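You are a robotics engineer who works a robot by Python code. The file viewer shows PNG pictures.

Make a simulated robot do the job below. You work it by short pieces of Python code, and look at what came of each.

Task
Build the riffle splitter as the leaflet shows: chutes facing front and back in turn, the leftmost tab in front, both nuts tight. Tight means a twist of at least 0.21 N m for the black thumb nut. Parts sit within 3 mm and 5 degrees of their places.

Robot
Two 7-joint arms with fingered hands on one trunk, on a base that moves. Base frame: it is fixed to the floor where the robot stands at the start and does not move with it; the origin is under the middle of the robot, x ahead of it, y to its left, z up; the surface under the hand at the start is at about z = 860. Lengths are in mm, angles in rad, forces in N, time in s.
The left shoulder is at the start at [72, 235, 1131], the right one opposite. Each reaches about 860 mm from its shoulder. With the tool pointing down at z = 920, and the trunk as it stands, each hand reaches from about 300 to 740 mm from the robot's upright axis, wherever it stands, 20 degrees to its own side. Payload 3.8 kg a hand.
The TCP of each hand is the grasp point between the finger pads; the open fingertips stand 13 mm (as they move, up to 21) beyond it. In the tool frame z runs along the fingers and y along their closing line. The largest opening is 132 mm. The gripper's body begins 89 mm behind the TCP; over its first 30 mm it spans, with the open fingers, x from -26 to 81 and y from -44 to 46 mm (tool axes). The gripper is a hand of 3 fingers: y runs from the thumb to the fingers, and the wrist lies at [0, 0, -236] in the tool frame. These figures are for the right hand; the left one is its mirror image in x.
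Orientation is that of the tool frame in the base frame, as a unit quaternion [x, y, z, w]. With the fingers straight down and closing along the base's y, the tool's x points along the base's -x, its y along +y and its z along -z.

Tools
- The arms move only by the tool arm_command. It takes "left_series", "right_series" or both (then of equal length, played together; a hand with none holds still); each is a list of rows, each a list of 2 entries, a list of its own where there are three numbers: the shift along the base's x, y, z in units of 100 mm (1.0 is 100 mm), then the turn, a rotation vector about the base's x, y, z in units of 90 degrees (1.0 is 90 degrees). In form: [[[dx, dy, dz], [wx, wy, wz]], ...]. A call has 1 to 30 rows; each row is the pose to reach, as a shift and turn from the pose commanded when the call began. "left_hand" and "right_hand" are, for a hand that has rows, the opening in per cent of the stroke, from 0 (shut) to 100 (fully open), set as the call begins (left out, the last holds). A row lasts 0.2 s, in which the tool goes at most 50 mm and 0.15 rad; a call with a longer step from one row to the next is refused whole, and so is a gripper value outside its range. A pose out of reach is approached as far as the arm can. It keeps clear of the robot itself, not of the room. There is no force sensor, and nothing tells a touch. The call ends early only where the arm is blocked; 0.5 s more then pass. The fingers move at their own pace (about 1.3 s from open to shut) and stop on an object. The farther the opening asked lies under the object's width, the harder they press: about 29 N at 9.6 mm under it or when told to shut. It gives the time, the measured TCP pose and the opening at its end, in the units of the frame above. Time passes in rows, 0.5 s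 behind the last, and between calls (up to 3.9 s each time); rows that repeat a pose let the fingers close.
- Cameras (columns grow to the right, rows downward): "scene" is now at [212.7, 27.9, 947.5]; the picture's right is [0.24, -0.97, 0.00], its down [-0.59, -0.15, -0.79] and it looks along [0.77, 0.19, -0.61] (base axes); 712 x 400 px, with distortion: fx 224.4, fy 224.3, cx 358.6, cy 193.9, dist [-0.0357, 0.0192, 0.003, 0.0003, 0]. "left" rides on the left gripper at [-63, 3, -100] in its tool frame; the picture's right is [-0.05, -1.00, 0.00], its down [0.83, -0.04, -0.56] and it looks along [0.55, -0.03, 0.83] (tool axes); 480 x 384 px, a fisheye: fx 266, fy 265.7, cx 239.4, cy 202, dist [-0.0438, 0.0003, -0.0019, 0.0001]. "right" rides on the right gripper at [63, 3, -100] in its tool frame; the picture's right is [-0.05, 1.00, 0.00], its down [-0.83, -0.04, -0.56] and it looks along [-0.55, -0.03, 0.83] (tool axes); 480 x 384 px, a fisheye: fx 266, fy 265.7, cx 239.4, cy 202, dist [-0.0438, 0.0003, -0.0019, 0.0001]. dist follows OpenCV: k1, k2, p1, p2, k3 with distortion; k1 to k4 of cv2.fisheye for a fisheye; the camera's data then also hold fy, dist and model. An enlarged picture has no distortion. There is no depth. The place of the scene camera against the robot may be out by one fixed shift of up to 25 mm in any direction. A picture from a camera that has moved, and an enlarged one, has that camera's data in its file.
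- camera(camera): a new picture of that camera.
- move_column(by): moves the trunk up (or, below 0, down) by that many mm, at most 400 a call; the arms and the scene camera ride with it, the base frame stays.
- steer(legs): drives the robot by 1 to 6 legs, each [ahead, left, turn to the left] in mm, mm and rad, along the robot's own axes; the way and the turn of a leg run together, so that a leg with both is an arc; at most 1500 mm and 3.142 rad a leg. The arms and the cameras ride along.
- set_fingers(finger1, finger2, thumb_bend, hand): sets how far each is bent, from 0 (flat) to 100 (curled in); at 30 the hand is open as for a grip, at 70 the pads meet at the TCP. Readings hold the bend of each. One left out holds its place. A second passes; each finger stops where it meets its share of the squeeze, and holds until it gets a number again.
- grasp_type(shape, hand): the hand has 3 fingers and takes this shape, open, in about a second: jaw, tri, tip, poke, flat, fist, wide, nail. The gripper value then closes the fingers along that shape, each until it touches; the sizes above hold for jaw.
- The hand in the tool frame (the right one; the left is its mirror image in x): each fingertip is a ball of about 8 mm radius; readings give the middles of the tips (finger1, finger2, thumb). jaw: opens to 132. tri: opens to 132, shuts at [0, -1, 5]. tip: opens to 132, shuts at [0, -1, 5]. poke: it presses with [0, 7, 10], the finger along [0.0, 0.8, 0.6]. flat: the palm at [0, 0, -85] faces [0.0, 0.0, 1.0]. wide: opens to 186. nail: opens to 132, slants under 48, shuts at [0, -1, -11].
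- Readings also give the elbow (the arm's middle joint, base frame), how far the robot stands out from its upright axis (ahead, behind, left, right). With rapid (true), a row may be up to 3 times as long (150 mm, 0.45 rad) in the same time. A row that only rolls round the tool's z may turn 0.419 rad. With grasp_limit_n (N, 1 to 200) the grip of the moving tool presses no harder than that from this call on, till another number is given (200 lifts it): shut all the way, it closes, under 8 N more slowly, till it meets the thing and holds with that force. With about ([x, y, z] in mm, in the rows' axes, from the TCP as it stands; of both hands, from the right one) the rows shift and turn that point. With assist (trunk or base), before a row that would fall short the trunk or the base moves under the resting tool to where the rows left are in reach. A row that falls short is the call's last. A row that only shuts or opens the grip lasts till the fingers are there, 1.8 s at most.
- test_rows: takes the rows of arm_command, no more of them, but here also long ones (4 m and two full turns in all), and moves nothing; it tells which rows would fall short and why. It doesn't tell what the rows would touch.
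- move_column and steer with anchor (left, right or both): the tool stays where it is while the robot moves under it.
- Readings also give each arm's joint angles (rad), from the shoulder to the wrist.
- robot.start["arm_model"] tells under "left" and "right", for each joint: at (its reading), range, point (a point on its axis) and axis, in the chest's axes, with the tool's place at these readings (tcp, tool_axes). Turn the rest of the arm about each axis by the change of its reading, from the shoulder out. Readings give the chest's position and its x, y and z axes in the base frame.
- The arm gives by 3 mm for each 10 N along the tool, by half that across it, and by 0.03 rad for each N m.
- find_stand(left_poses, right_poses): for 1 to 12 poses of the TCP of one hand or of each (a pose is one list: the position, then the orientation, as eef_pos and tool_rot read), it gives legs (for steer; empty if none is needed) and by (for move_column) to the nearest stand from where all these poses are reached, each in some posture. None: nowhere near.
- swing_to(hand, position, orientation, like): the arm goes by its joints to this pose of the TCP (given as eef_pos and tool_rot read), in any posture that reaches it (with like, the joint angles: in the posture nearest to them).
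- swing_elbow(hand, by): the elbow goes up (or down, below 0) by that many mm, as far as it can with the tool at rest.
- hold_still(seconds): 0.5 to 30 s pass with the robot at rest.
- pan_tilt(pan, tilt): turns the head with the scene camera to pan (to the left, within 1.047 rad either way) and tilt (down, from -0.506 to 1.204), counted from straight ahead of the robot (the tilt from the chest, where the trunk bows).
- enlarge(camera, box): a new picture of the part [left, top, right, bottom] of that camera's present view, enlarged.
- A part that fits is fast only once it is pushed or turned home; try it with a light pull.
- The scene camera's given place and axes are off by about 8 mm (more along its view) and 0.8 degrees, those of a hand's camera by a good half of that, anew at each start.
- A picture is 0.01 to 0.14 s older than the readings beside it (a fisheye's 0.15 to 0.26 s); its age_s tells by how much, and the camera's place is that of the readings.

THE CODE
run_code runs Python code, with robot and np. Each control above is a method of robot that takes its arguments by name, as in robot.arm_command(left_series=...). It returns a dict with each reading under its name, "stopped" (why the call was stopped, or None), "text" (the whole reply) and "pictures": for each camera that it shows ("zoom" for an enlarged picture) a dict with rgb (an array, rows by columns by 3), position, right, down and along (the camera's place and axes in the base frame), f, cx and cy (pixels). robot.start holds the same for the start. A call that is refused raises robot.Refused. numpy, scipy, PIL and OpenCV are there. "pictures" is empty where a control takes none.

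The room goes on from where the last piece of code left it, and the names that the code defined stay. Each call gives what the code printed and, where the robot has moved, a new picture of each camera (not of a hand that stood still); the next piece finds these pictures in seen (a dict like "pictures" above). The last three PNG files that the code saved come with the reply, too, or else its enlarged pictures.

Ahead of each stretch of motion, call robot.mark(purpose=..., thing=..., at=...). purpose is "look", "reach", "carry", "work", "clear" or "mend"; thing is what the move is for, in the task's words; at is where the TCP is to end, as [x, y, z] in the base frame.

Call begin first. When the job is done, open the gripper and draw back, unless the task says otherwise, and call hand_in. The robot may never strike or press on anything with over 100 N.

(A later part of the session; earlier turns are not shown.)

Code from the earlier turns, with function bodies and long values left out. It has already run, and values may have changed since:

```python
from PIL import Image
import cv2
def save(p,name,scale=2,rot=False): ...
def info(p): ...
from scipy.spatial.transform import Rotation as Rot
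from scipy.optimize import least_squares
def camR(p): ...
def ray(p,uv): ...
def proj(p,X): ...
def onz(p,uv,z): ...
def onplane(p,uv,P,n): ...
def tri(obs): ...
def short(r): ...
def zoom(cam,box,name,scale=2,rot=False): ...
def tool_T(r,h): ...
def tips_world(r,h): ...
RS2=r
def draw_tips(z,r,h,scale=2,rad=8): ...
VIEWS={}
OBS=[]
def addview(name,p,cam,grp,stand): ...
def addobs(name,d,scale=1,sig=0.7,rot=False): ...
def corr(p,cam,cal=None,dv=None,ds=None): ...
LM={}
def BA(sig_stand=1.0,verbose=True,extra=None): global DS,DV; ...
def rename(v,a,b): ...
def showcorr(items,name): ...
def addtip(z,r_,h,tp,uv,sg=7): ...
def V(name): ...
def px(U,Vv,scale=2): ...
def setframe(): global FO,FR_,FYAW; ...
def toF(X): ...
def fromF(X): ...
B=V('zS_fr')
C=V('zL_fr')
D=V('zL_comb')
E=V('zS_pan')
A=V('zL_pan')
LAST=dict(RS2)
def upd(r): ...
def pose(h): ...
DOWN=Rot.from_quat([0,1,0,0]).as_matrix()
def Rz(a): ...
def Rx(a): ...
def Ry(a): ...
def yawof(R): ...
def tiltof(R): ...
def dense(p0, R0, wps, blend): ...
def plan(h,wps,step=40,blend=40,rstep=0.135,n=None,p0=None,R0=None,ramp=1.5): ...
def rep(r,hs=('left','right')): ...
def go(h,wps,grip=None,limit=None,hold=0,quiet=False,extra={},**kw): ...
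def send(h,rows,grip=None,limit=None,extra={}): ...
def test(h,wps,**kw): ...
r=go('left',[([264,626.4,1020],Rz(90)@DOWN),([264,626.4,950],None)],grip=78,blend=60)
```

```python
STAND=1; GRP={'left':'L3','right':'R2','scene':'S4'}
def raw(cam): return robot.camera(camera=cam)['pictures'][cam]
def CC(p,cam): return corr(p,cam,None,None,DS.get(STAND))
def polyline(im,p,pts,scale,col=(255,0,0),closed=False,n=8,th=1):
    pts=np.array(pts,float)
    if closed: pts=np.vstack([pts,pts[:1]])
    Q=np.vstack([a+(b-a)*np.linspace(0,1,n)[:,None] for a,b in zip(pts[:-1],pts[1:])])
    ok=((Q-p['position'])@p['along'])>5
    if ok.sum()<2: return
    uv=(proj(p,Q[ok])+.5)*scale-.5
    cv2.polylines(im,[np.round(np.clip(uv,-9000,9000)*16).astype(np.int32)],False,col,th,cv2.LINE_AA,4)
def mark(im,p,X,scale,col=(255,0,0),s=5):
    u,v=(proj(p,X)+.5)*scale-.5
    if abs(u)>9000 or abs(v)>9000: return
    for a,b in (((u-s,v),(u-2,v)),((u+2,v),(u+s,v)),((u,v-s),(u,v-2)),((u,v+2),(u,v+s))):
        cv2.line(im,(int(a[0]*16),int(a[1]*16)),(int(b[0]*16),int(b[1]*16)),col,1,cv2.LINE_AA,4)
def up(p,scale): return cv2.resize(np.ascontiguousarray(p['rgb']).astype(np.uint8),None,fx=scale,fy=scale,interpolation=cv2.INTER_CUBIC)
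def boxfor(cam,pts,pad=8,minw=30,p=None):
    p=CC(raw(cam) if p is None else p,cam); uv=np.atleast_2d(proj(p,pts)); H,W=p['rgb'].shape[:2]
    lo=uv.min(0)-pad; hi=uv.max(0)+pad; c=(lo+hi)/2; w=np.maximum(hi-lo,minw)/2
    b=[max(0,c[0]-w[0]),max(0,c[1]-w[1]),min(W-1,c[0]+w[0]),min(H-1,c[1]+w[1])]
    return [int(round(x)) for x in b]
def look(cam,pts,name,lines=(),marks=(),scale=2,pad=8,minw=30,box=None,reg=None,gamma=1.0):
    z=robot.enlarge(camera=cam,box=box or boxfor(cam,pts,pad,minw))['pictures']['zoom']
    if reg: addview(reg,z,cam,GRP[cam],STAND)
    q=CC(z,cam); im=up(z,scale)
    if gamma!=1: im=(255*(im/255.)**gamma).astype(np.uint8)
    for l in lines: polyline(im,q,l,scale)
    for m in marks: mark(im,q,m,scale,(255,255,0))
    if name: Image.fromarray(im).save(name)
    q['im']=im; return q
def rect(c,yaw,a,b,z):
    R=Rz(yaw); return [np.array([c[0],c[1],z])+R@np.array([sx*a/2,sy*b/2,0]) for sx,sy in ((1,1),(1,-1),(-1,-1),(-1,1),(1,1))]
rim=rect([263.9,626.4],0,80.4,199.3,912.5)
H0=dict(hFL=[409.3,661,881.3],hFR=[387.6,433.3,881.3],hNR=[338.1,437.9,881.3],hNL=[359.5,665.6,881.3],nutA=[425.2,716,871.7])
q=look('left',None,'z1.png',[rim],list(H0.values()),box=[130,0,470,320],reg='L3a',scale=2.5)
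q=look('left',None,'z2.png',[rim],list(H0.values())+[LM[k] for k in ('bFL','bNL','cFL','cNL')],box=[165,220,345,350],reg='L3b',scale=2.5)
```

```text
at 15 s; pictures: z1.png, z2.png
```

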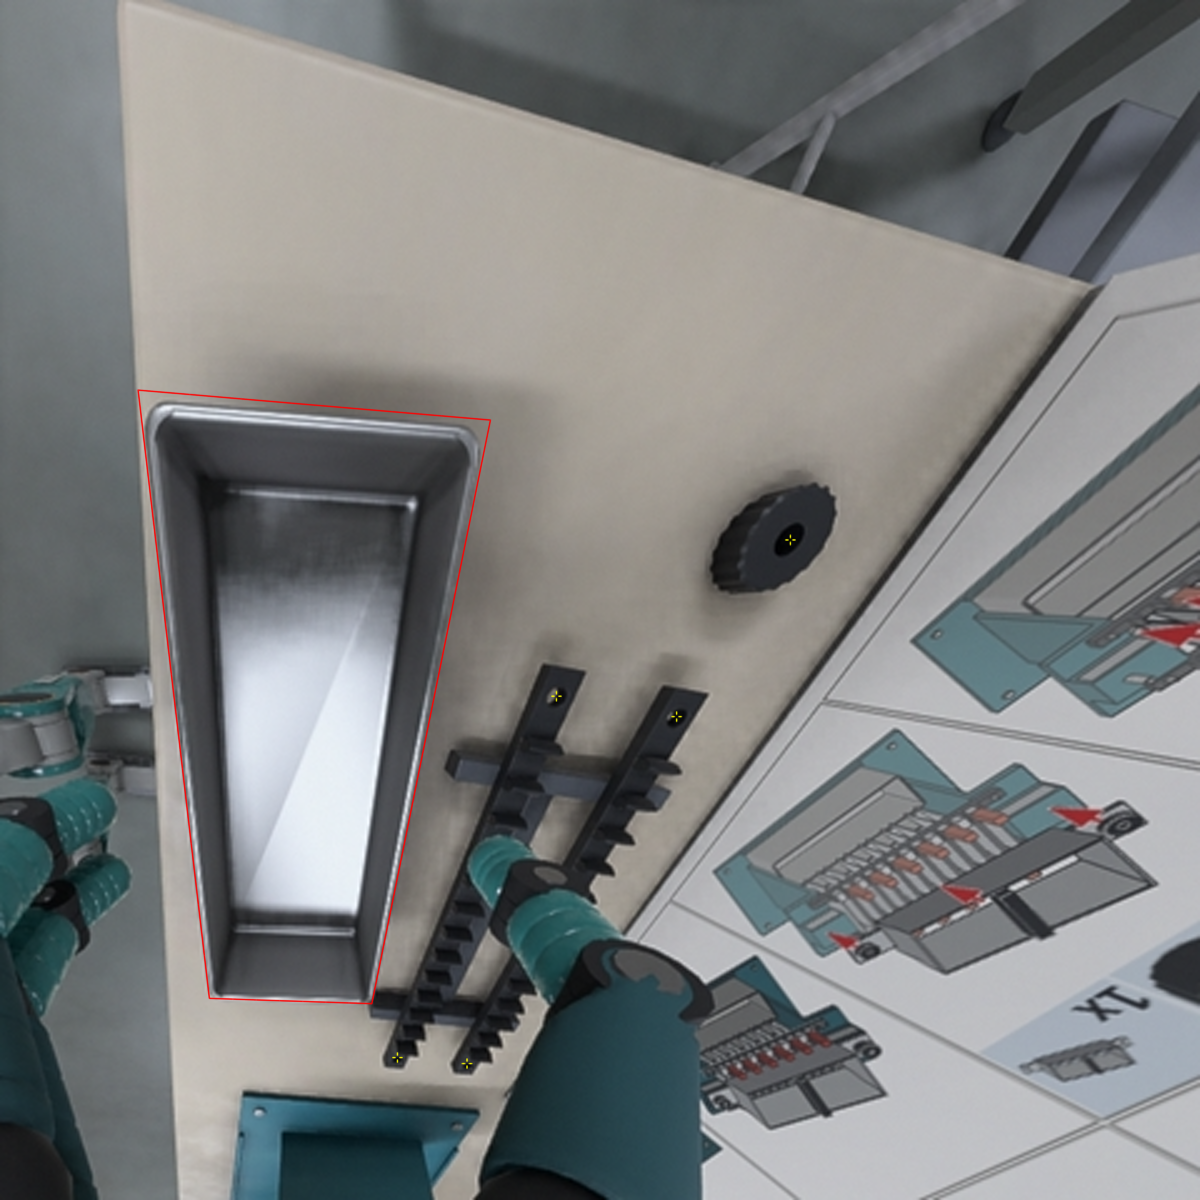

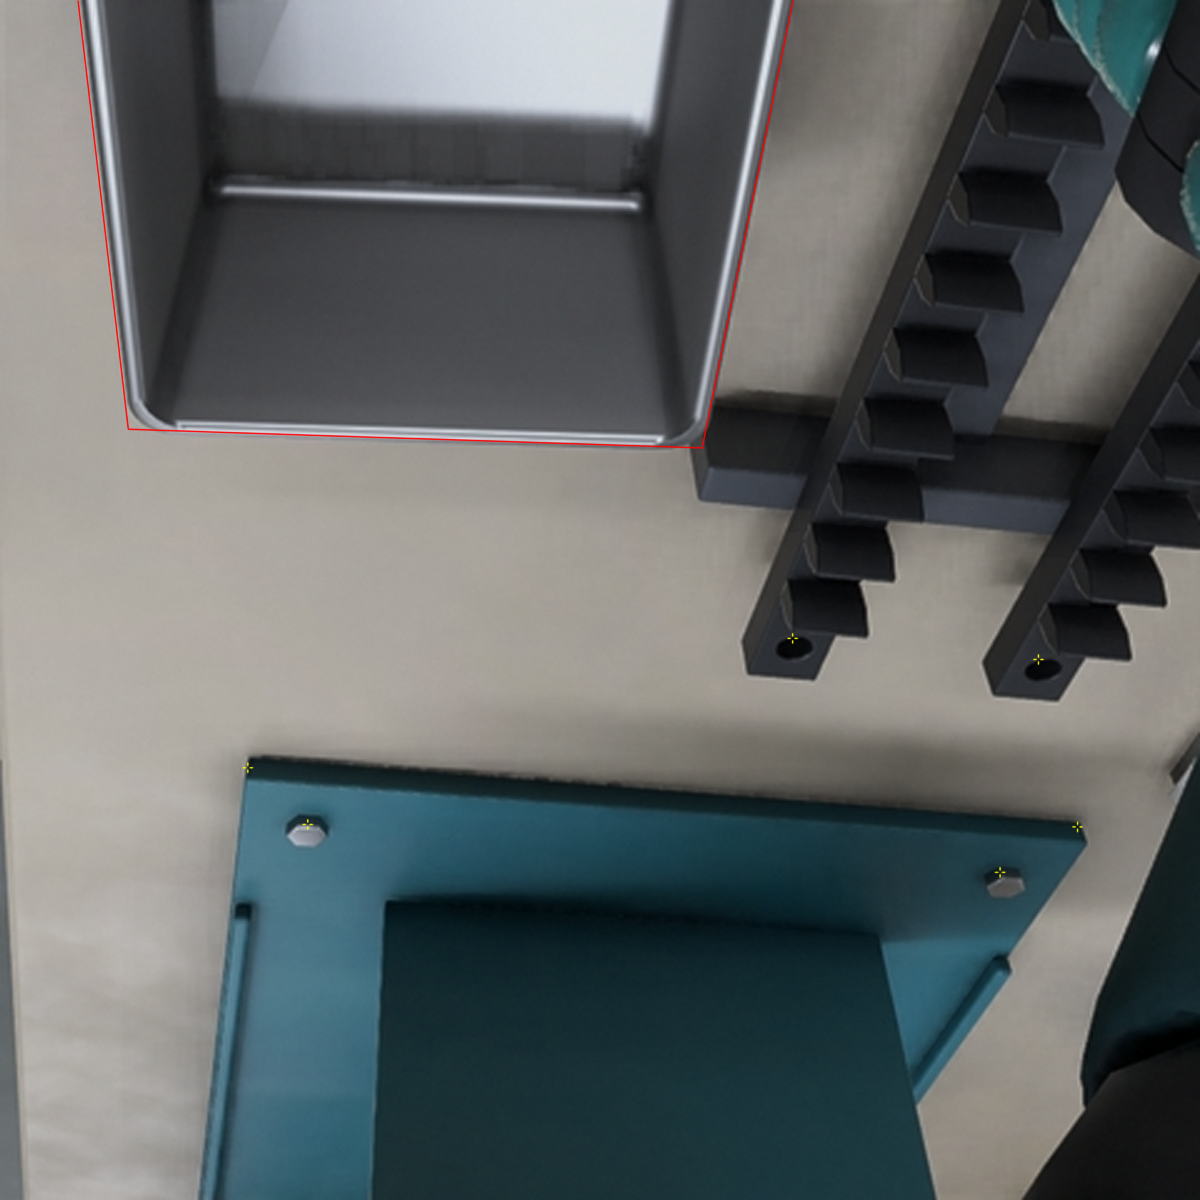

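```python
addobs('zL_comb',dict(hFL=(383,533),hFR=(1090,668),hNR=(1057,839),hNL=(410,728),nutA=(201,459)),2.5,0.6)
addobs('zS_pan',dict(hFL=(752,199),hFR=(1336,256),hNR=(1320,329),hNL=(668,258),nutA=(651,197)),2,0.8)
addobs('L3a',dict(hFL=(677,716),hNL=(558,696),nutA=(790,539)),2.5,0.8)
addobs('L3b',dict(hNR=(794,648),hFR=(1043,668),bNL=(306,834),bFL=(1005,884),cNL=(246,779),cFL=(1087,842)),2.5,0.7)
s=BA(1.5); setframe(); print(FO,np.degrees(FYAW))
for k in sorted(LM): print(k,LM[k] if k[0] in 'hny' else toF(LM[k]),end='; ')
print()
def fitrect(obs,x0,fix={}):
    # obs: (pic, uv, side) side in '+a','-a','+b','-b'; params cx,cy,yaw,a,b,z
    keys=[k for k in ('cx','cy','yaw','a','b','z') if k not in fix]
    def res(x):
        P=dict(zip(keys,x)); P.update(fix); out=[]
        for p,uv,sd in obs:
            X=onz(p,uv,P['z']); l=(X-[P['cx'],P['cy'],0])@Rz(P['yaw']); i=0 if sd[1]=='a' else 1
            out.append(l[i]*(1 if sd[0]=='+' else -1)-P[sd[1]]/2)
        return out
    s=least_squares(res,[x0[k] for k in keys]); P=dict(zip(keys,s.x)); P.update(fix)
    print({k:round(float(v),2) for k,v in P.items()},np.round(s.fun,1)); return P
A=V('zL_pan'); B=V('L3a'); C=V('L3b'); E=V('zS_pan')
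ob=[(A,px(300,447),'+a'),(A,px(800,475),'+a'),(A,px(890,550),'-b'),(A,px(893,720),'-b'),(A,px(800,757),'-a'),(A,px(400,737),'-a'),(A,px(172,510),'+b'),(A,px(235,690),'+b'),
 (B,px(200,402,2.5),'+b'),(B,px(440,424,2.5),'+b'),(B,px(150,470,2.5),'-a'),(B,px(472,480,2.5),'+a'),(C,px(200,434,2.5),'-b'),(C,px(640,446,2.5),'-b'),(C,px(127,380,2.5),'-a'),(C,px(82,10,2.5),'-a'),(C,px(712,390,2.5),'+a'),(C,px(787,10,2.5),'+a'),
 (E,px(400,249),'+a'),(E,px(950,279),'+a')]
PA=fitrect(ob,dict(cx=264,cy=626,yaw=0,a=80,b=199,z=912))
```

```text
left [3.6 3.4 0.5] [-0.9  4.3 -1.1] +- [0.6 0.6 0.7] [1.9 1.7 1.9]
right [-1.4 -0.1  0.6] [-2.1 -2.7 -2.4] +- [0.7 0.6 0.7] [2.4 2.5 2.1]
scene [ -0.8  -3.5 -10. ] [-1.9 -8.4 -8.2] +- [2.  2.7 0.8] [2.5 2.4 1.6]
shift [  2.6   2.3 -10.6] stands {0: [-0.9, 0.2, 0.6], 1: [0.9, -0.2, -0.6]}
rms 0.7688930796580257 big [('R1', 'y1', [2.7, 0.0]), ('R1', 'y3', [2.5, 0.1])]
[315.5 193.2   0. ] -5.411765474893019
bFL [ 85.5 138.1 866.3]; bFR [  85.5 -137.8  866.2]; bNL [-86.6 138.1 866.9]; bNR [ -85.7 -137.8  866.6]; blue [168.7  64.1 873.4]; brd [230.   75.5 860.8]; cFL [101.4 153.9 863. ]; cFR [ 101.7 -153.8  862.5]; cNL [-102.2  154.5  864. ]; hFL [409.8 661.3 881. ]; hFR [388.2 433.2 881.4]; hNL [359.9 665.7 881.4]; hNR [338.4 437.7 881.8]; nutA [425.8 716.6 871.6]; pFL [  52.6  114.4 1001.7]; pFR [  51.7 -114.1 1002.4]; pNL [ -51.6  113.6 1002.2]; pNR [ -51.9 -114.1 1002.7]; sL [   0.2  135.6 1028.4]; sR [   0.3 -136.1 1029.2]; y1 [399.5 -27.  893. ]; y2 [483.1  -1.4 893.4]; y3 [489.6 109.6 892.2]; 
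{'cx': 263.97, 'cy': 626.2, 'yaw': 0.17, 'a': 79.75, 'b': 198.86, 'z': 912.21} [ 0.7  0.2  0.4  0.1  0.5 -0.1  0.7  0.4 -0.3 -0.7 -0.3 -0.8 -0.  -0.5 -0.2  0.1 -0.3 -0.2 -0.1  0.4]
at 15 s; pictures: none, as the robot has not moved
```

```python
r=go('left',[([264,626.2,897],Rz(90.15)@DOWN)],step=25)
r=upd(robot.arm_command(left_series=[[[0,0,0],[0,0,0]]],left_hand=0,grasp_limit_n=22)); rep(r,('left',)); print(r['left_fingertips'])
```

```text
t=16.0 left: [264.1 625.4 897.5] yaw 90.00 tilt [0.24, -0.24] open 101.7 | base [-175.3, 424.0, -0.005] chest [-195.3, 424.2, 1183.2] stopped None  
t=18.0 left: [263.9 625.5 897.4] yaw 90.00 tilt [0.08, -0.24] open 74.0 | base [-175.3, 424.1, -0.005] chest [-195.2, 424.1, 1183.2] stopped None  
[[-12.0, 43.6, 4.8], [11.5, 43.8, 4.9], [-0.3, -47.8, 3.4]]
at 18 s; pictures: scene, left
```

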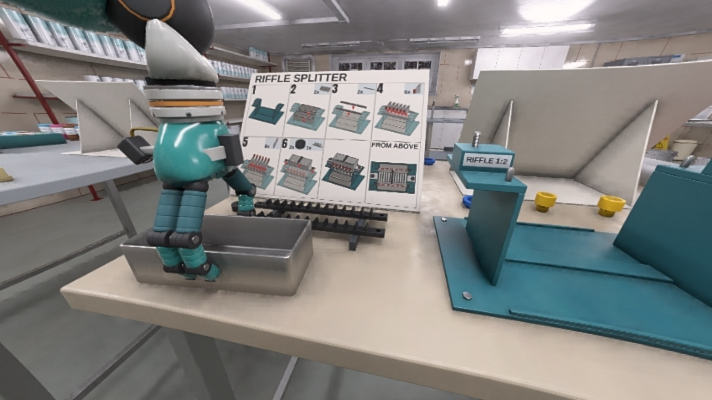

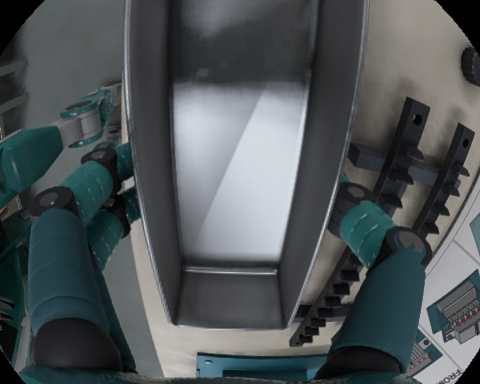

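```python
seatB=fromF([55,0,0]); seatF=fromF([-55,0,0]); print(seatB,seatF)
robot.mark(purpose="carry", thing="first pan", at=[float(seatB[0]),float(seatB[1]),903])
r=go('left',[([264,625.5,960],None),([300,560,1090],Rz(84.6)@DOWN)],blend=50,step=35)
print(r['left_fingertips'])
```

```text
[370.2 188.    0. ] [260.7 198.4   0. ]
t=20.1 left: [ 301.   560.3 1086.8] yaw 85.06 tilt [-0.08, 0.08] open 73.8 | base [-175.3, 424.1, -0.005] chest [-195.3, 424.3, 1183.2] stopped None  
[[-12.0, 43.6, 4.8], [11.5, 43.8, 4.9], [-0.3, -47.8, 3.4]]
at 20 s; pictures: scene, left
```

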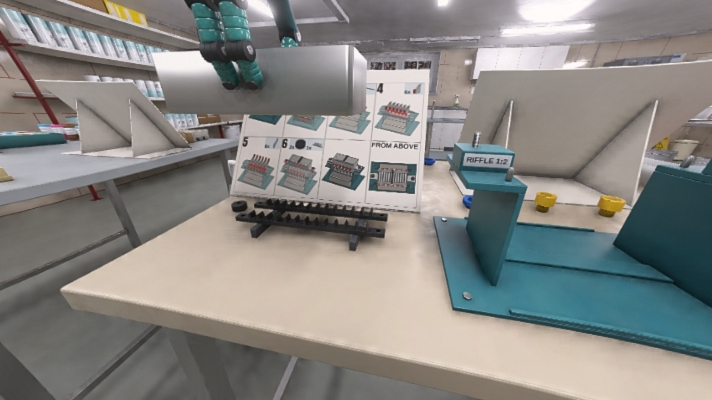

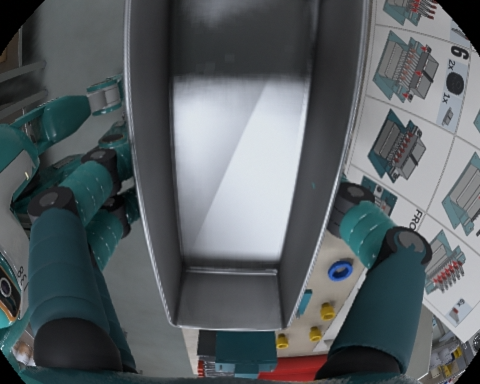

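```python
r=upd(robot.steer(legs=[[0,-200,0]])); rep(r)
r=go('left',[([seatB[0],seatB[1],1075],Rz(84.6)@DOWN)],step=35)
r=upd(robot.pan_tilt(pan=-0.09,tilt=0.3)); rep(r)
STAND=2; DS[2]=np.zeros(3); GRP={'left':'L4','right':'R4','scene':'S5'}
```

```text
t=22.5 left: [ 300.6  368.7 1086. ] yaw 85.22 tilt [0.08, -0.08] open 73.8 | right: [ 152.1  -58.8 1158.9] yaw -0.23 tilt [-0.11, -0.11] open 131.9 | base [-182.0, 231.5, -0.003] chest [-195.2, 231.5, 1182.2] stopped None  
t=24.5 left: [ 370.2  187.3 1074.7] yaw 84.57 tilt [0.17, 0.15] open 73.7 | base [-182.0, 231.1, -0.003] chest [-195.8, 229.0, 1182.7] stopped None  
t=25.6 left: [ 370.3  187.  1074.9] yaw 84.57 tilt [0.17, 0.15] open 73.7 | right: [ 152.   -60.9 1159.1] yaw -0.23 tilt [-0.11, -0.11] open 131.9 | base [-182.0, 231.1, -0.003] chest [-195.7, 229.0, 1182.7] stopped None
at 26 s; pictures: scene, right, left
```

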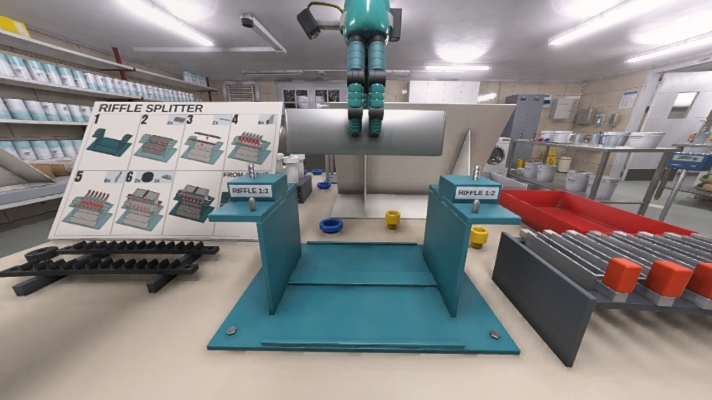

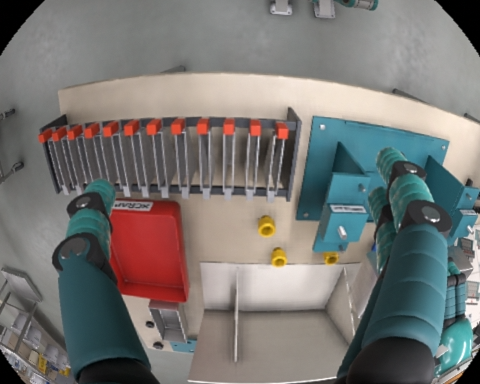

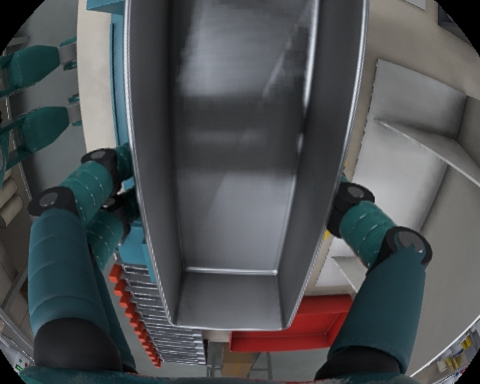

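```python
SH={}; NSH=[0]
def sheet(items,name,half=60,scale=2,cols=5,w=40,gamma=1.0):
    # items: (cam, landmark name or (name, X)); crop centred on the prediction, centre pixel = (half*scale, half*scale)
    tiles=[]; SH.clear(); raws={}
    for i,(cam,k) in enumerate(items):
        nm,X=(k,LM[k]) if isinstance(k,str) else k
        if cam not in raws: raws[cam]=raw(cam)
        try:
            b=boxfor(cam,[X],0,w,raws[cam]); z=robot.enlarge(camera=cam,box=b)['pictures']['zoom']
        except Exception as e:
            print('skip',cam,nm,str(e)[:50]); continue
        uv=proj(CC(z,cam),X); S=2*half*scale
        M=np.array([[1/scale,0,uv[0]-half],[0,1/scale,uv[1]-half]])
        t=cv2.warpAffine(np.ascontiguousarray(z['rgb']).astype(np.uint8),M,(S,S),flags=cv2.INTER_CUBIC|cv2.WARP_INVERSE_MAP)
        if gamma!=1: t=(255*(t/255.)**gamma).astype(np.uint8)
        c=S//2
        for a,b_ in (((c-9,c),(c-3,c)),((c+3,c),(c+9,c)),((c,c-9),(c,c-3)),((c,c+3),(c,c+9))): cv2.line(t,a,b_,(255,0,0),1)
        mm=np.linalg.norm((np.array(X)-z['position'])@z['along'])/z['f']/scale
        j=len(tiles); cv2.putText(t,f"{j} {cam[0]} {nm} {1/mm:.1f}px/mm",(3,12),0,0.42,(255,255,0),1); t[-1]=255; t[:,-1]=255
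        SH[j]=dict(z=z,cam=cam,nm=nm,uv=uv,scale=scale,c=np.array([(j%cols)*S+c,(j//cols)*S+c])); tiles.append(t)
    while len(tiles)%cols: tiles.append(np.zeros_like(tiles[0]))
    Image.fromarray(np.vstack([np.hstack(tiles[i:i+cols]) for i in range(0,len(tiles),cols)])).save(name)
def shuv(j,xy): 
    t=SH[j]; return t['uv']+(np.array(xy)-t['c'])/t['scale']
def shobs(j,xy): return (CC(SH[j]['z'],SH[j]['cam']),shuv(j,xy))
def shadd(d,sig=1.2):
    for j,xy in d.items():
        t=SH[j]; NSH[0]+=1; n=f"sh{NSH[0]}"; z={k:v for k,v in t['z'].items()}; addview(n,z,t['cam'],GRP[t['cam']],STAND)
        OBS.append((n,t['nm'],shuv(j,xy),sig*max(1,z['f']/1000)))
sheet([('scene',k) for k in ('bNL','bNR','pNL','pNR','sL','sR','hNR','hFR','y3','blue')]+[('right',k) for k in ('bNR','bFR','bNL','pNR','pFR','sR','pNL','y1','y2','cNR' if 'cNR' in LM else 'cFR')],'z1.png')
q=look('scene',None,'z2.png',box=[240,95,490,235],reg='S5a',scale=2)
q=look('left',None,'z3.png',box=[110,0,390,345],reg='L4a',scale=2.5)
```

```text
at 26 s; pictures: z1.png, z2.png, z3.png
```

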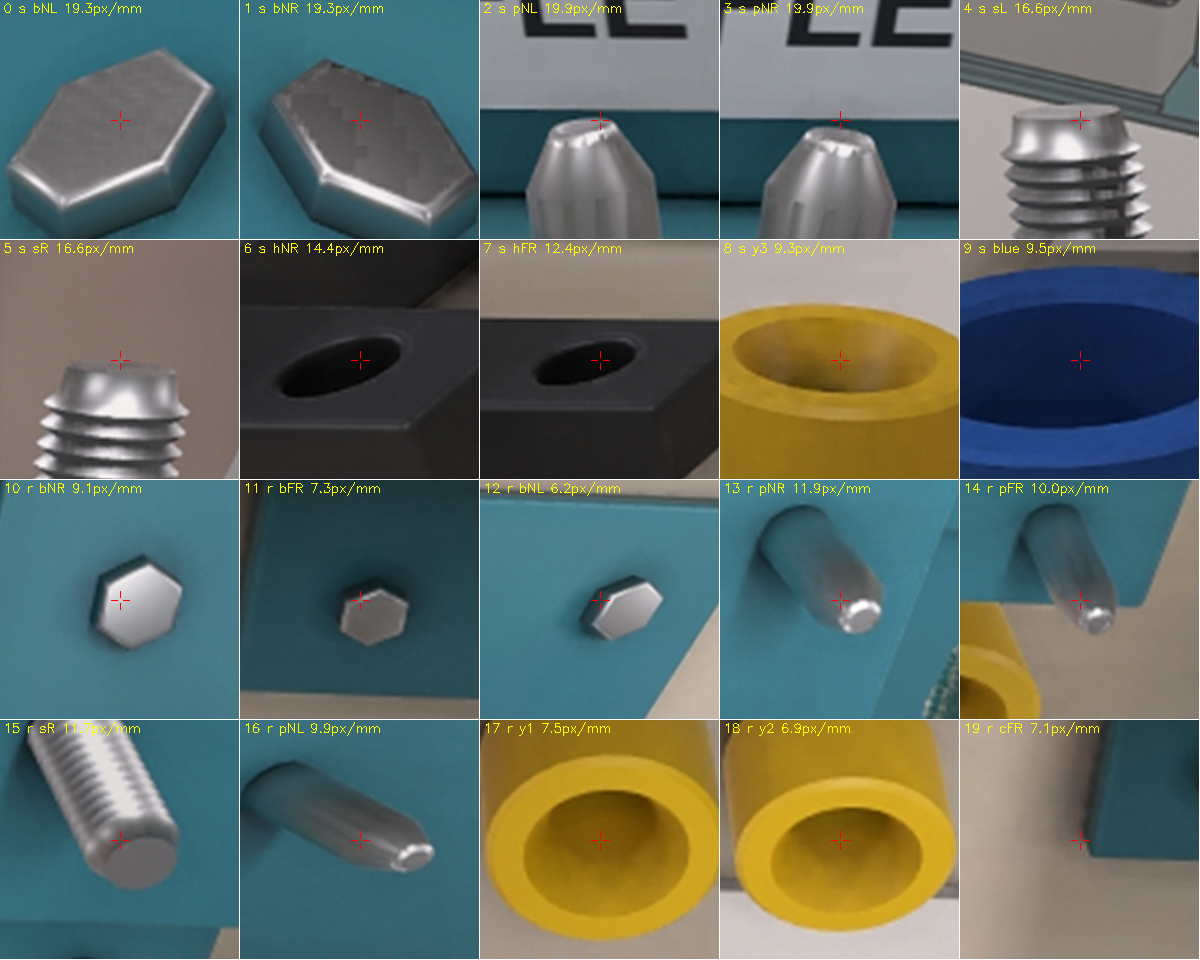

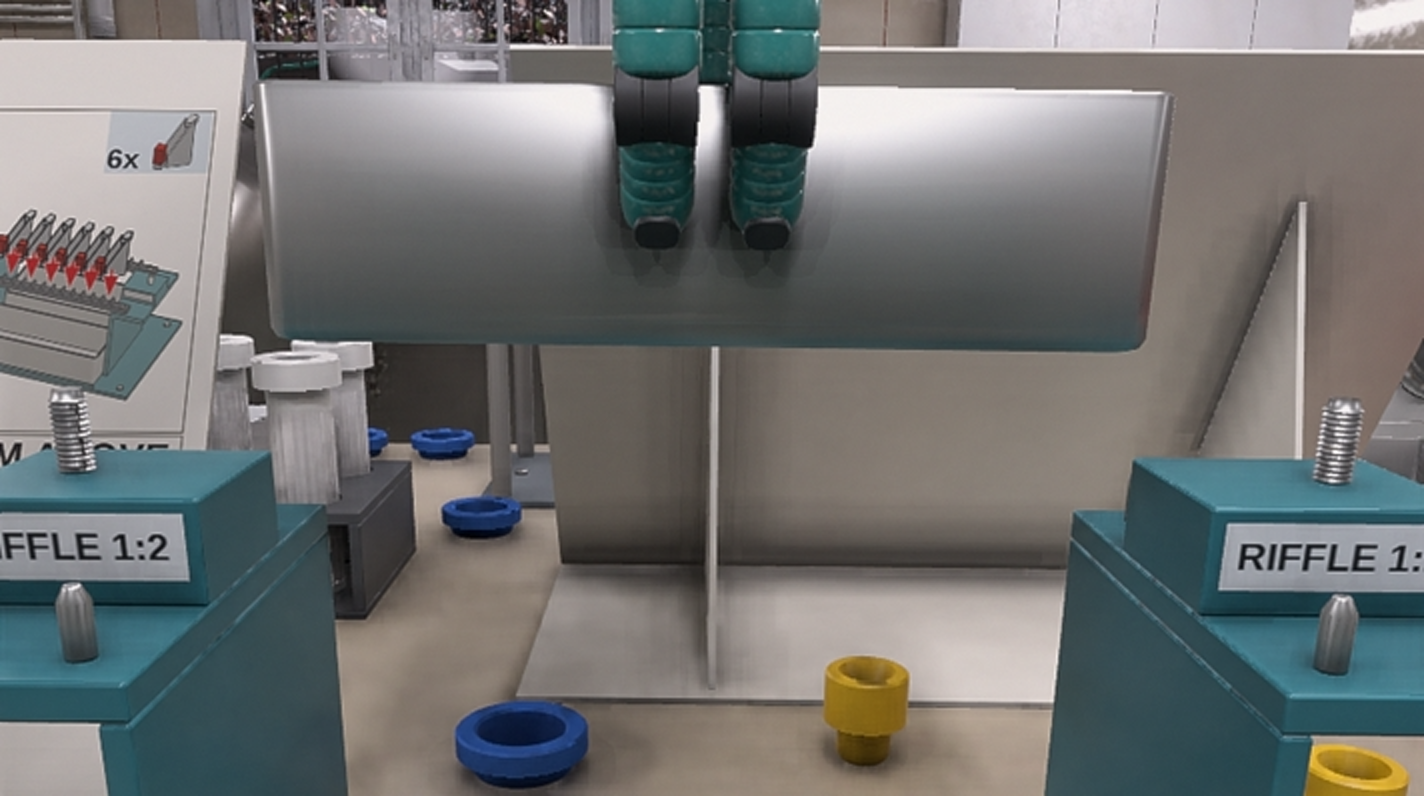

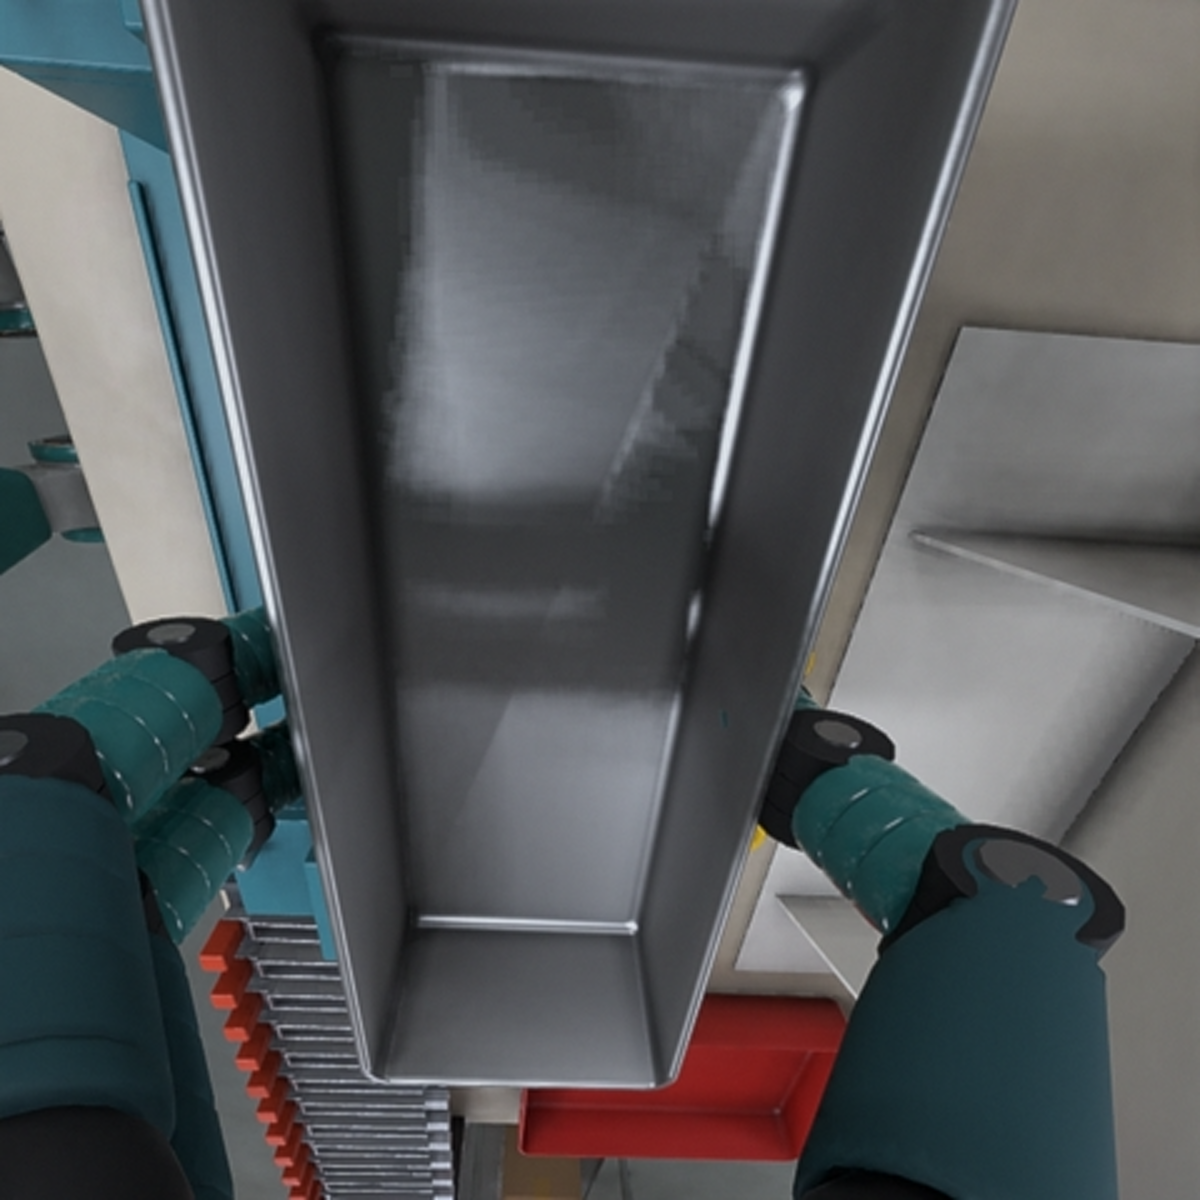

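```python
shadd({0:(112,127),1:(374,136),2:(584,129),3:(835,138),4:(1066,112),5:(124,369),6:(340,367),7:(586,363),8:(835,357),10:(141,606),11:(375,617),12:(629,612),13:(860,615),14:(1097,621),15:(138,861),16:(413,857),17:(606,851),18:(846,857)})
def flat(lm):
    out=[]
    for g in (('bFL','bFR','bNL','bNR'),('pFL','pFR','pNL','pNR'),('sL','sR'),('hFL','hFR','hNL','hNR'),('y1','y2','y3')):
        z=np.array([lm[k][2] for k in g]); out.append((z-z.mean())/0.15)
    return np.concatenate(out)
s=BA(1.5,extra=flat); setframe(); print(FO,np.degrees(FYAW))
for k in sorted(LM): print(k,LM[k] if k[0] in 'hny' else toF(LM[k]),end='; ')
print()
def fitpose(obs,p0,R0,free=(0,1,2,3,4,5),prior=None,verbose=True):
    # obs: (pic,uv,A,B,r) edge/cylinder silhouettes in object axes, or (pic,uv,A) points
    rays=[ray(o[0],o[1]) for o in obs]; sg={}
    def res(x):
        y=np.zeros(6); y[list(free)]=x; p=p0+y[:3]; R=Rot.from_rotvec(y[3:]/100).as_matrix()@R0; out=[]
        for i,(o,(c,d)) in enumerate(zip(obs,rays)):
            A=p+R@np.array(o[2],float)
            if len(o)==3:
                e=np.cross(A-c,d); a=np.cross(d,[0.3,0.5,0.8]); a/=np.linalg.norm(a); out+=[e@a,e@np.cross(d,a)]; continue
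            n=np.cross(d,R@(np.array(o[3],float)-o[2])); n/=np.linalg.norm(n); e=(A-c)@n
            if i not in sg: sg[i]=np.sign((p0-c)@n)
            out.append(e*sg[i]-o[4])
        if prior is not None: out+=list(y/np.array(prior))
        return np.array(out)
    s=least_squares(res,np.zeros(len(free))); y=np.zeros(6); y[list(free)]=s.x
    if verbose: print('res',s.fun.round(1))
    return p0+y[:3],Rot.from_rotvec(y[3:]/100).as_matrix()@R0
def rpy(R): return np.degrees(Rot.from_matrix(R).as_euler('xyz')).round(2).tolist()
a,b,hh=39.75,99.3,53.5   # pan half sizes, height; origin at the middle of the rim
PE={'far':([a-1,-50,-1],[a-1,50,-1],1),'near':([-a+1,-50,-1],[-a+1,50,-1],1),'right':([-20,-b+1,-1],[20,-b+1,-1],1),'left':([-20,b-1,-1],[20,b-1,-1],1),
    'vNL':([-a+5,b-5,-40],[-a+5,b-5,-5],5),'vNR':([-a+5,-b+5,-40],[-a+5,-b+5,-5],5),'botN':([-a+3,-50,-hh+3],[-a+3,50,-hh+3],3)}
S=V('S5a'); L=corr(VIEWS['L4a']['p'],'left',None,None,DS[2])
ob=[(S,px(257,110))+PE['vNL'],(S,px(270,310))+PE['vNL'],(S,px(1174,120))+PE['vNR'],(S,px(1149,320))+PE['vNR'],(S,px(300,82))+PE['near'],(S,px(1130,92))+PE['near'],
 (L,px(150,50,2.5))+PE['near'],(L,px(246,530,2.5))+PE['near'],(L,px(355,1050,2.5))+PE['near'],(L,px(1003,50,2.5))+PE['far'],(L,px(848,550,2.5))+PE['far'],(L,px(686,1050,2.5))+PE['far'],(L,px(400,1082,2.5))+PE['right'],(L,px(640,1089,2.5))+PE['right']]
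tp,tR=pose('left')
pp,pR=fitpose(ob,tp+[2,0,15],Rz(-5.4)); print(pp,toF(pp),rpy(pR),'in hand',(pp-tp)@tR)
print('bottom',onplane(S,px(700,347),pp+pR@[-a+2,0,0],pR[:,0]))
```

```text
left [3.5 3.7 0.4] [-0.1  5.2 -1.6] +- [0.6 0.5 0.6] [1.7 1.6 1.7]
right [-0.9 -0.2  0.9] [-1.9 -5.5 -3.9] +- [0.6 0.6 0.7] [2.  1.8 1.8]
scene [-1.9 -3.9 -9.8] [-0.6 -8.  -8.3] +- [1.4 2.4 0.7] [1.5 2.1 1.1]
shift [  2.4   1.3 -11.1] stands {0: [-0.6, 0.1, 0.5], 1: [0.6, 0.1, -0.6], 2: [0.0, -0.2, 0.1]}
rms 0.9241156355136657 big [('R1', 'y1', [2.9, 0.1]), ('R1', 'cFR', [1.8, 0.6]), ('R1', 'y3', [3.3, 0.5]), ('S1', 'y2', [0.2, 1.8]), ('sh4', 'pNR', [0.7, -1.8]), ('sh18', 'y2', [1.5, -1.4])]
[315.4 193.3   0. ] -5.344073244996742
bFL [ 85.7 138.4 866.8]; bFR [  85.7 -138.   866.8]; bNL [-86.2 138.2 866.9]; bNR [ -86.1 -138.   866.8]; blue [169.   63.9 873.4]; brd [230.3  75.2 860.9]; cFL [101.7 153.9 863.2]; cFR [ 101.9 -154.2  862.6]; cNL [-101.9  154.6  864. ]; hFL [409.3 661.4 882. ]; hFR [388.  433.6 882. ]; hNL [359.6 665.9 882. ]; hNR [338.3 438.2 882. ]; nutA [425.3 716.8 872.2]; pFL [  52.2  114.1 1002.3]; pFR [  51.8 -114.4 1002.4]; pNL [ -51.8  114.  1002.4]; pNR [ -51.8 -114.  1002.3]; sL [   0.1  136.  1029.1]; sR [   0.4 -136.3 1029.2]; y1 [399.6 -27.6 893. ]; y2 [483.7  -1.9 893.1]; y3 [489.8 109.8 893. ]; 
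res [-0.7  0.4 -0.3  0.1 -0.8 -0.6  0.3  0.7  0.7  0.3  0.7  0.5  0.7 -0.8]
[ 371.6  186.1 1093.5] [  56.6   -1.9 1093.5] [0.4, -1.97, -5.28] in hand [  0.7  -1.4 -18.6]
bottom [ 336.2  191.9 1036.5]
at 26 s; pictures: none, as the robot has not moved
```

```python
U=FR_[:,0]; Vv=FR_[:,1]
def onU(p,uv,u): return toF(onplane(p,uv,fromF([u,0,0]),U))
def onV(p,uv,v): return toF(onplane(p,uv,fromF([0,v,0]),Vv))
for nm,uv,u in [('shelfL far',(326,507),63.5),('shelfR far',(1074,513),63.5),('wallL far',(346,790),63.5),('wallR far',(1046,790),63.5),('blockL far',(270,453),23.5),('blockR far',(1134,460),23.5),('shelfL near',(127,686),-63.5),('shelfR near',(1287,698),-63.5),('blockL near',(203,502),-23.5),('blockR near',(1211,512),-23.5)]: print(nm,onU(S,px(*uv),u))
pp,pR=fitpose(ob,tp+[2,0,15],Rz(-5.4),prior=[50,50,50,5,0.3,5]); print(pp,toF(pp),rpy(pR),'in hand',(pp-tp)@tR)
q=look('scene',None,'z2.png',box=[190,160,540,365],reg='S5b',scale=2)
```

```text
shelfL far [ 63.5 101.1 987.1]
shelfR far [  63.5 -101.5  987.1]
wallL far [ 63.5 101.8 901.9]
wallR far [  63.5 -101.7  904.1]
blockL far [  23.5  101.5 1010.6]
blockR far [  23.5 -101.5 1010.5]
shelfL near [-63.5 100.8 987.7]
shelfR near [ -63.5 -101.2  987.5]
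blockL near [ -23.5   99.9 1010.7]
blockR near [ -23.5 -100.9 1010.3]
res [-0.5  0.3 -0.2 -0.4 -1.2 -1.4  0.8  1.1  0.8  0.5  1.   0.7  0.2  0.5 -0.  -0.   0.1  0.1 -0.3  0. ]
[ 372.3  186.  1092.9] [  57.3   -1.9 1092.9] [0.27, -0.03, -5.32] in hand [  0.7  -2.1 -18. ]
at 26 s; pictures: z2.png
```

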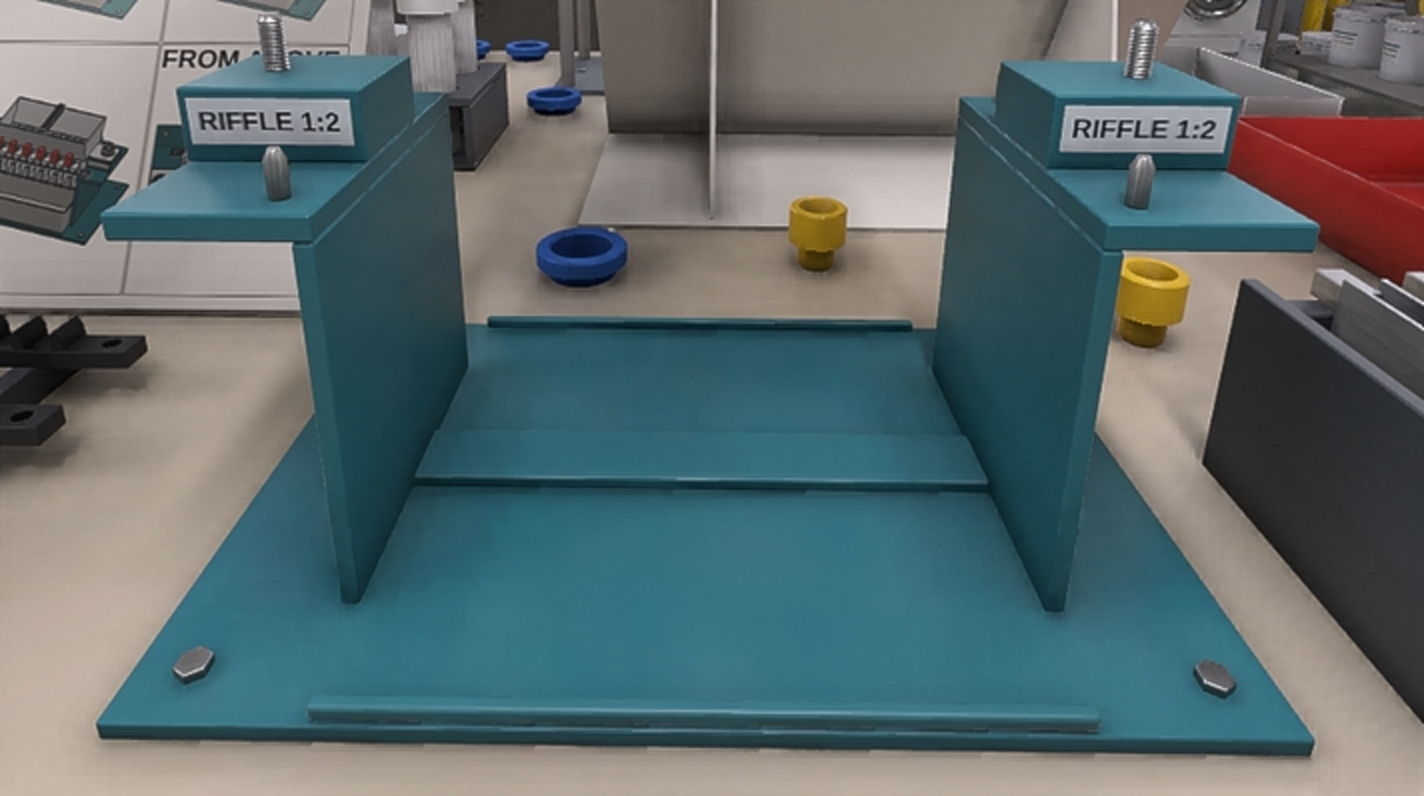

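```python
tp,tR=pose('left'); tgt=tp+FR_@np.array([-2.0,1.9,0]); Rt=Rx(-0.2)@tR
r=go('left',[([tgt[0],tgt[1],1060],Rt),([tgt[0],tgt[1],1030],None)],step=15,blend=10); print(toF(pose('left')[0]),toF(tgt))
q=look('scene',None,'z2.png',box=[255,120,475,235],reg='S5c',scale=2)
```

```text
t=27.0 left: [ 369.3  189.5 1030.7] yaw 84.57 tilt [0.15, -0.17] open 73.7 | base [-182.0, 231.1, -0.003] chest [-195.8, 229.0, 1182.7] stopped None  
[  54.     1.3 1030.7] [  53.2    0.8 1074.9]
at 27 s; pictures: scene, left, z2.png
```

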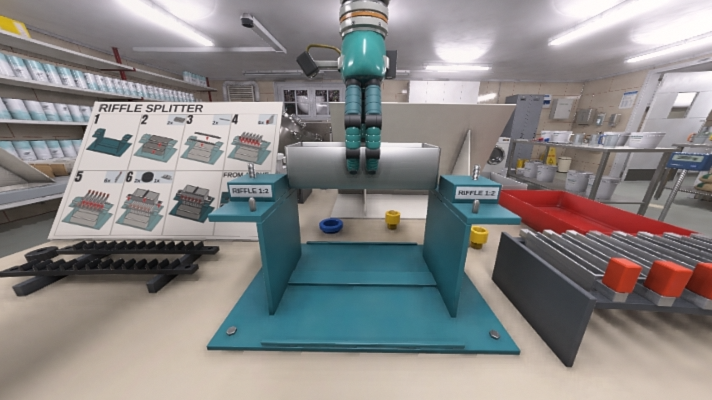

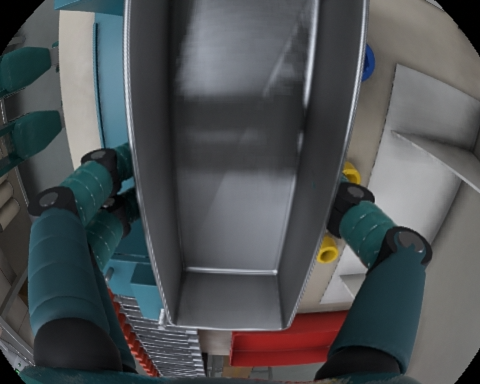

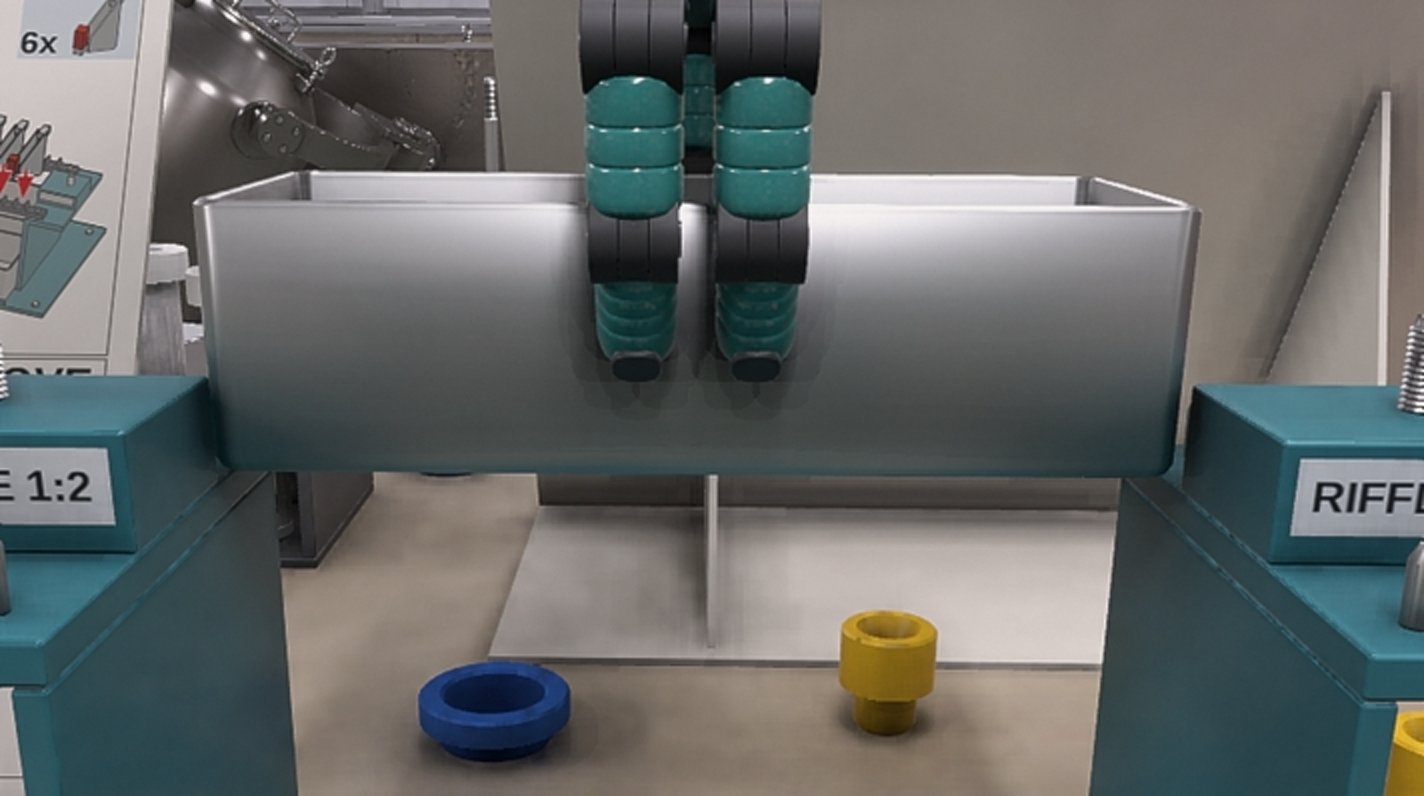

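```python
tp,tR=pose('left'); tgt=tp+FR_@np.array([-0.8,-1.1,0])
r=go('left',[([tgt[0],tgt[1],1020],None),([tgt[0],tgt[1],912],None)],step=18,blend=6); print(toF(pose('left')[0]),toF(tgt))
q=look('scene',None,'z2.png',box=[255,195,475,315],reg='S5d',scale=2)
```

```text
t=29.0 left: [369.  187.5 912.8] yaw 84.57 tilt [0.15, -0.17] open 73.7 | base [-182.0, 231.1, -0.003] chest [-195.7, 229.0, 1182.7] stopped None  
[ 53.9  -0.8 912.8] [  53.2    0.2 1030.7]
at 29 s; pictures: scene, left, z2.png
```

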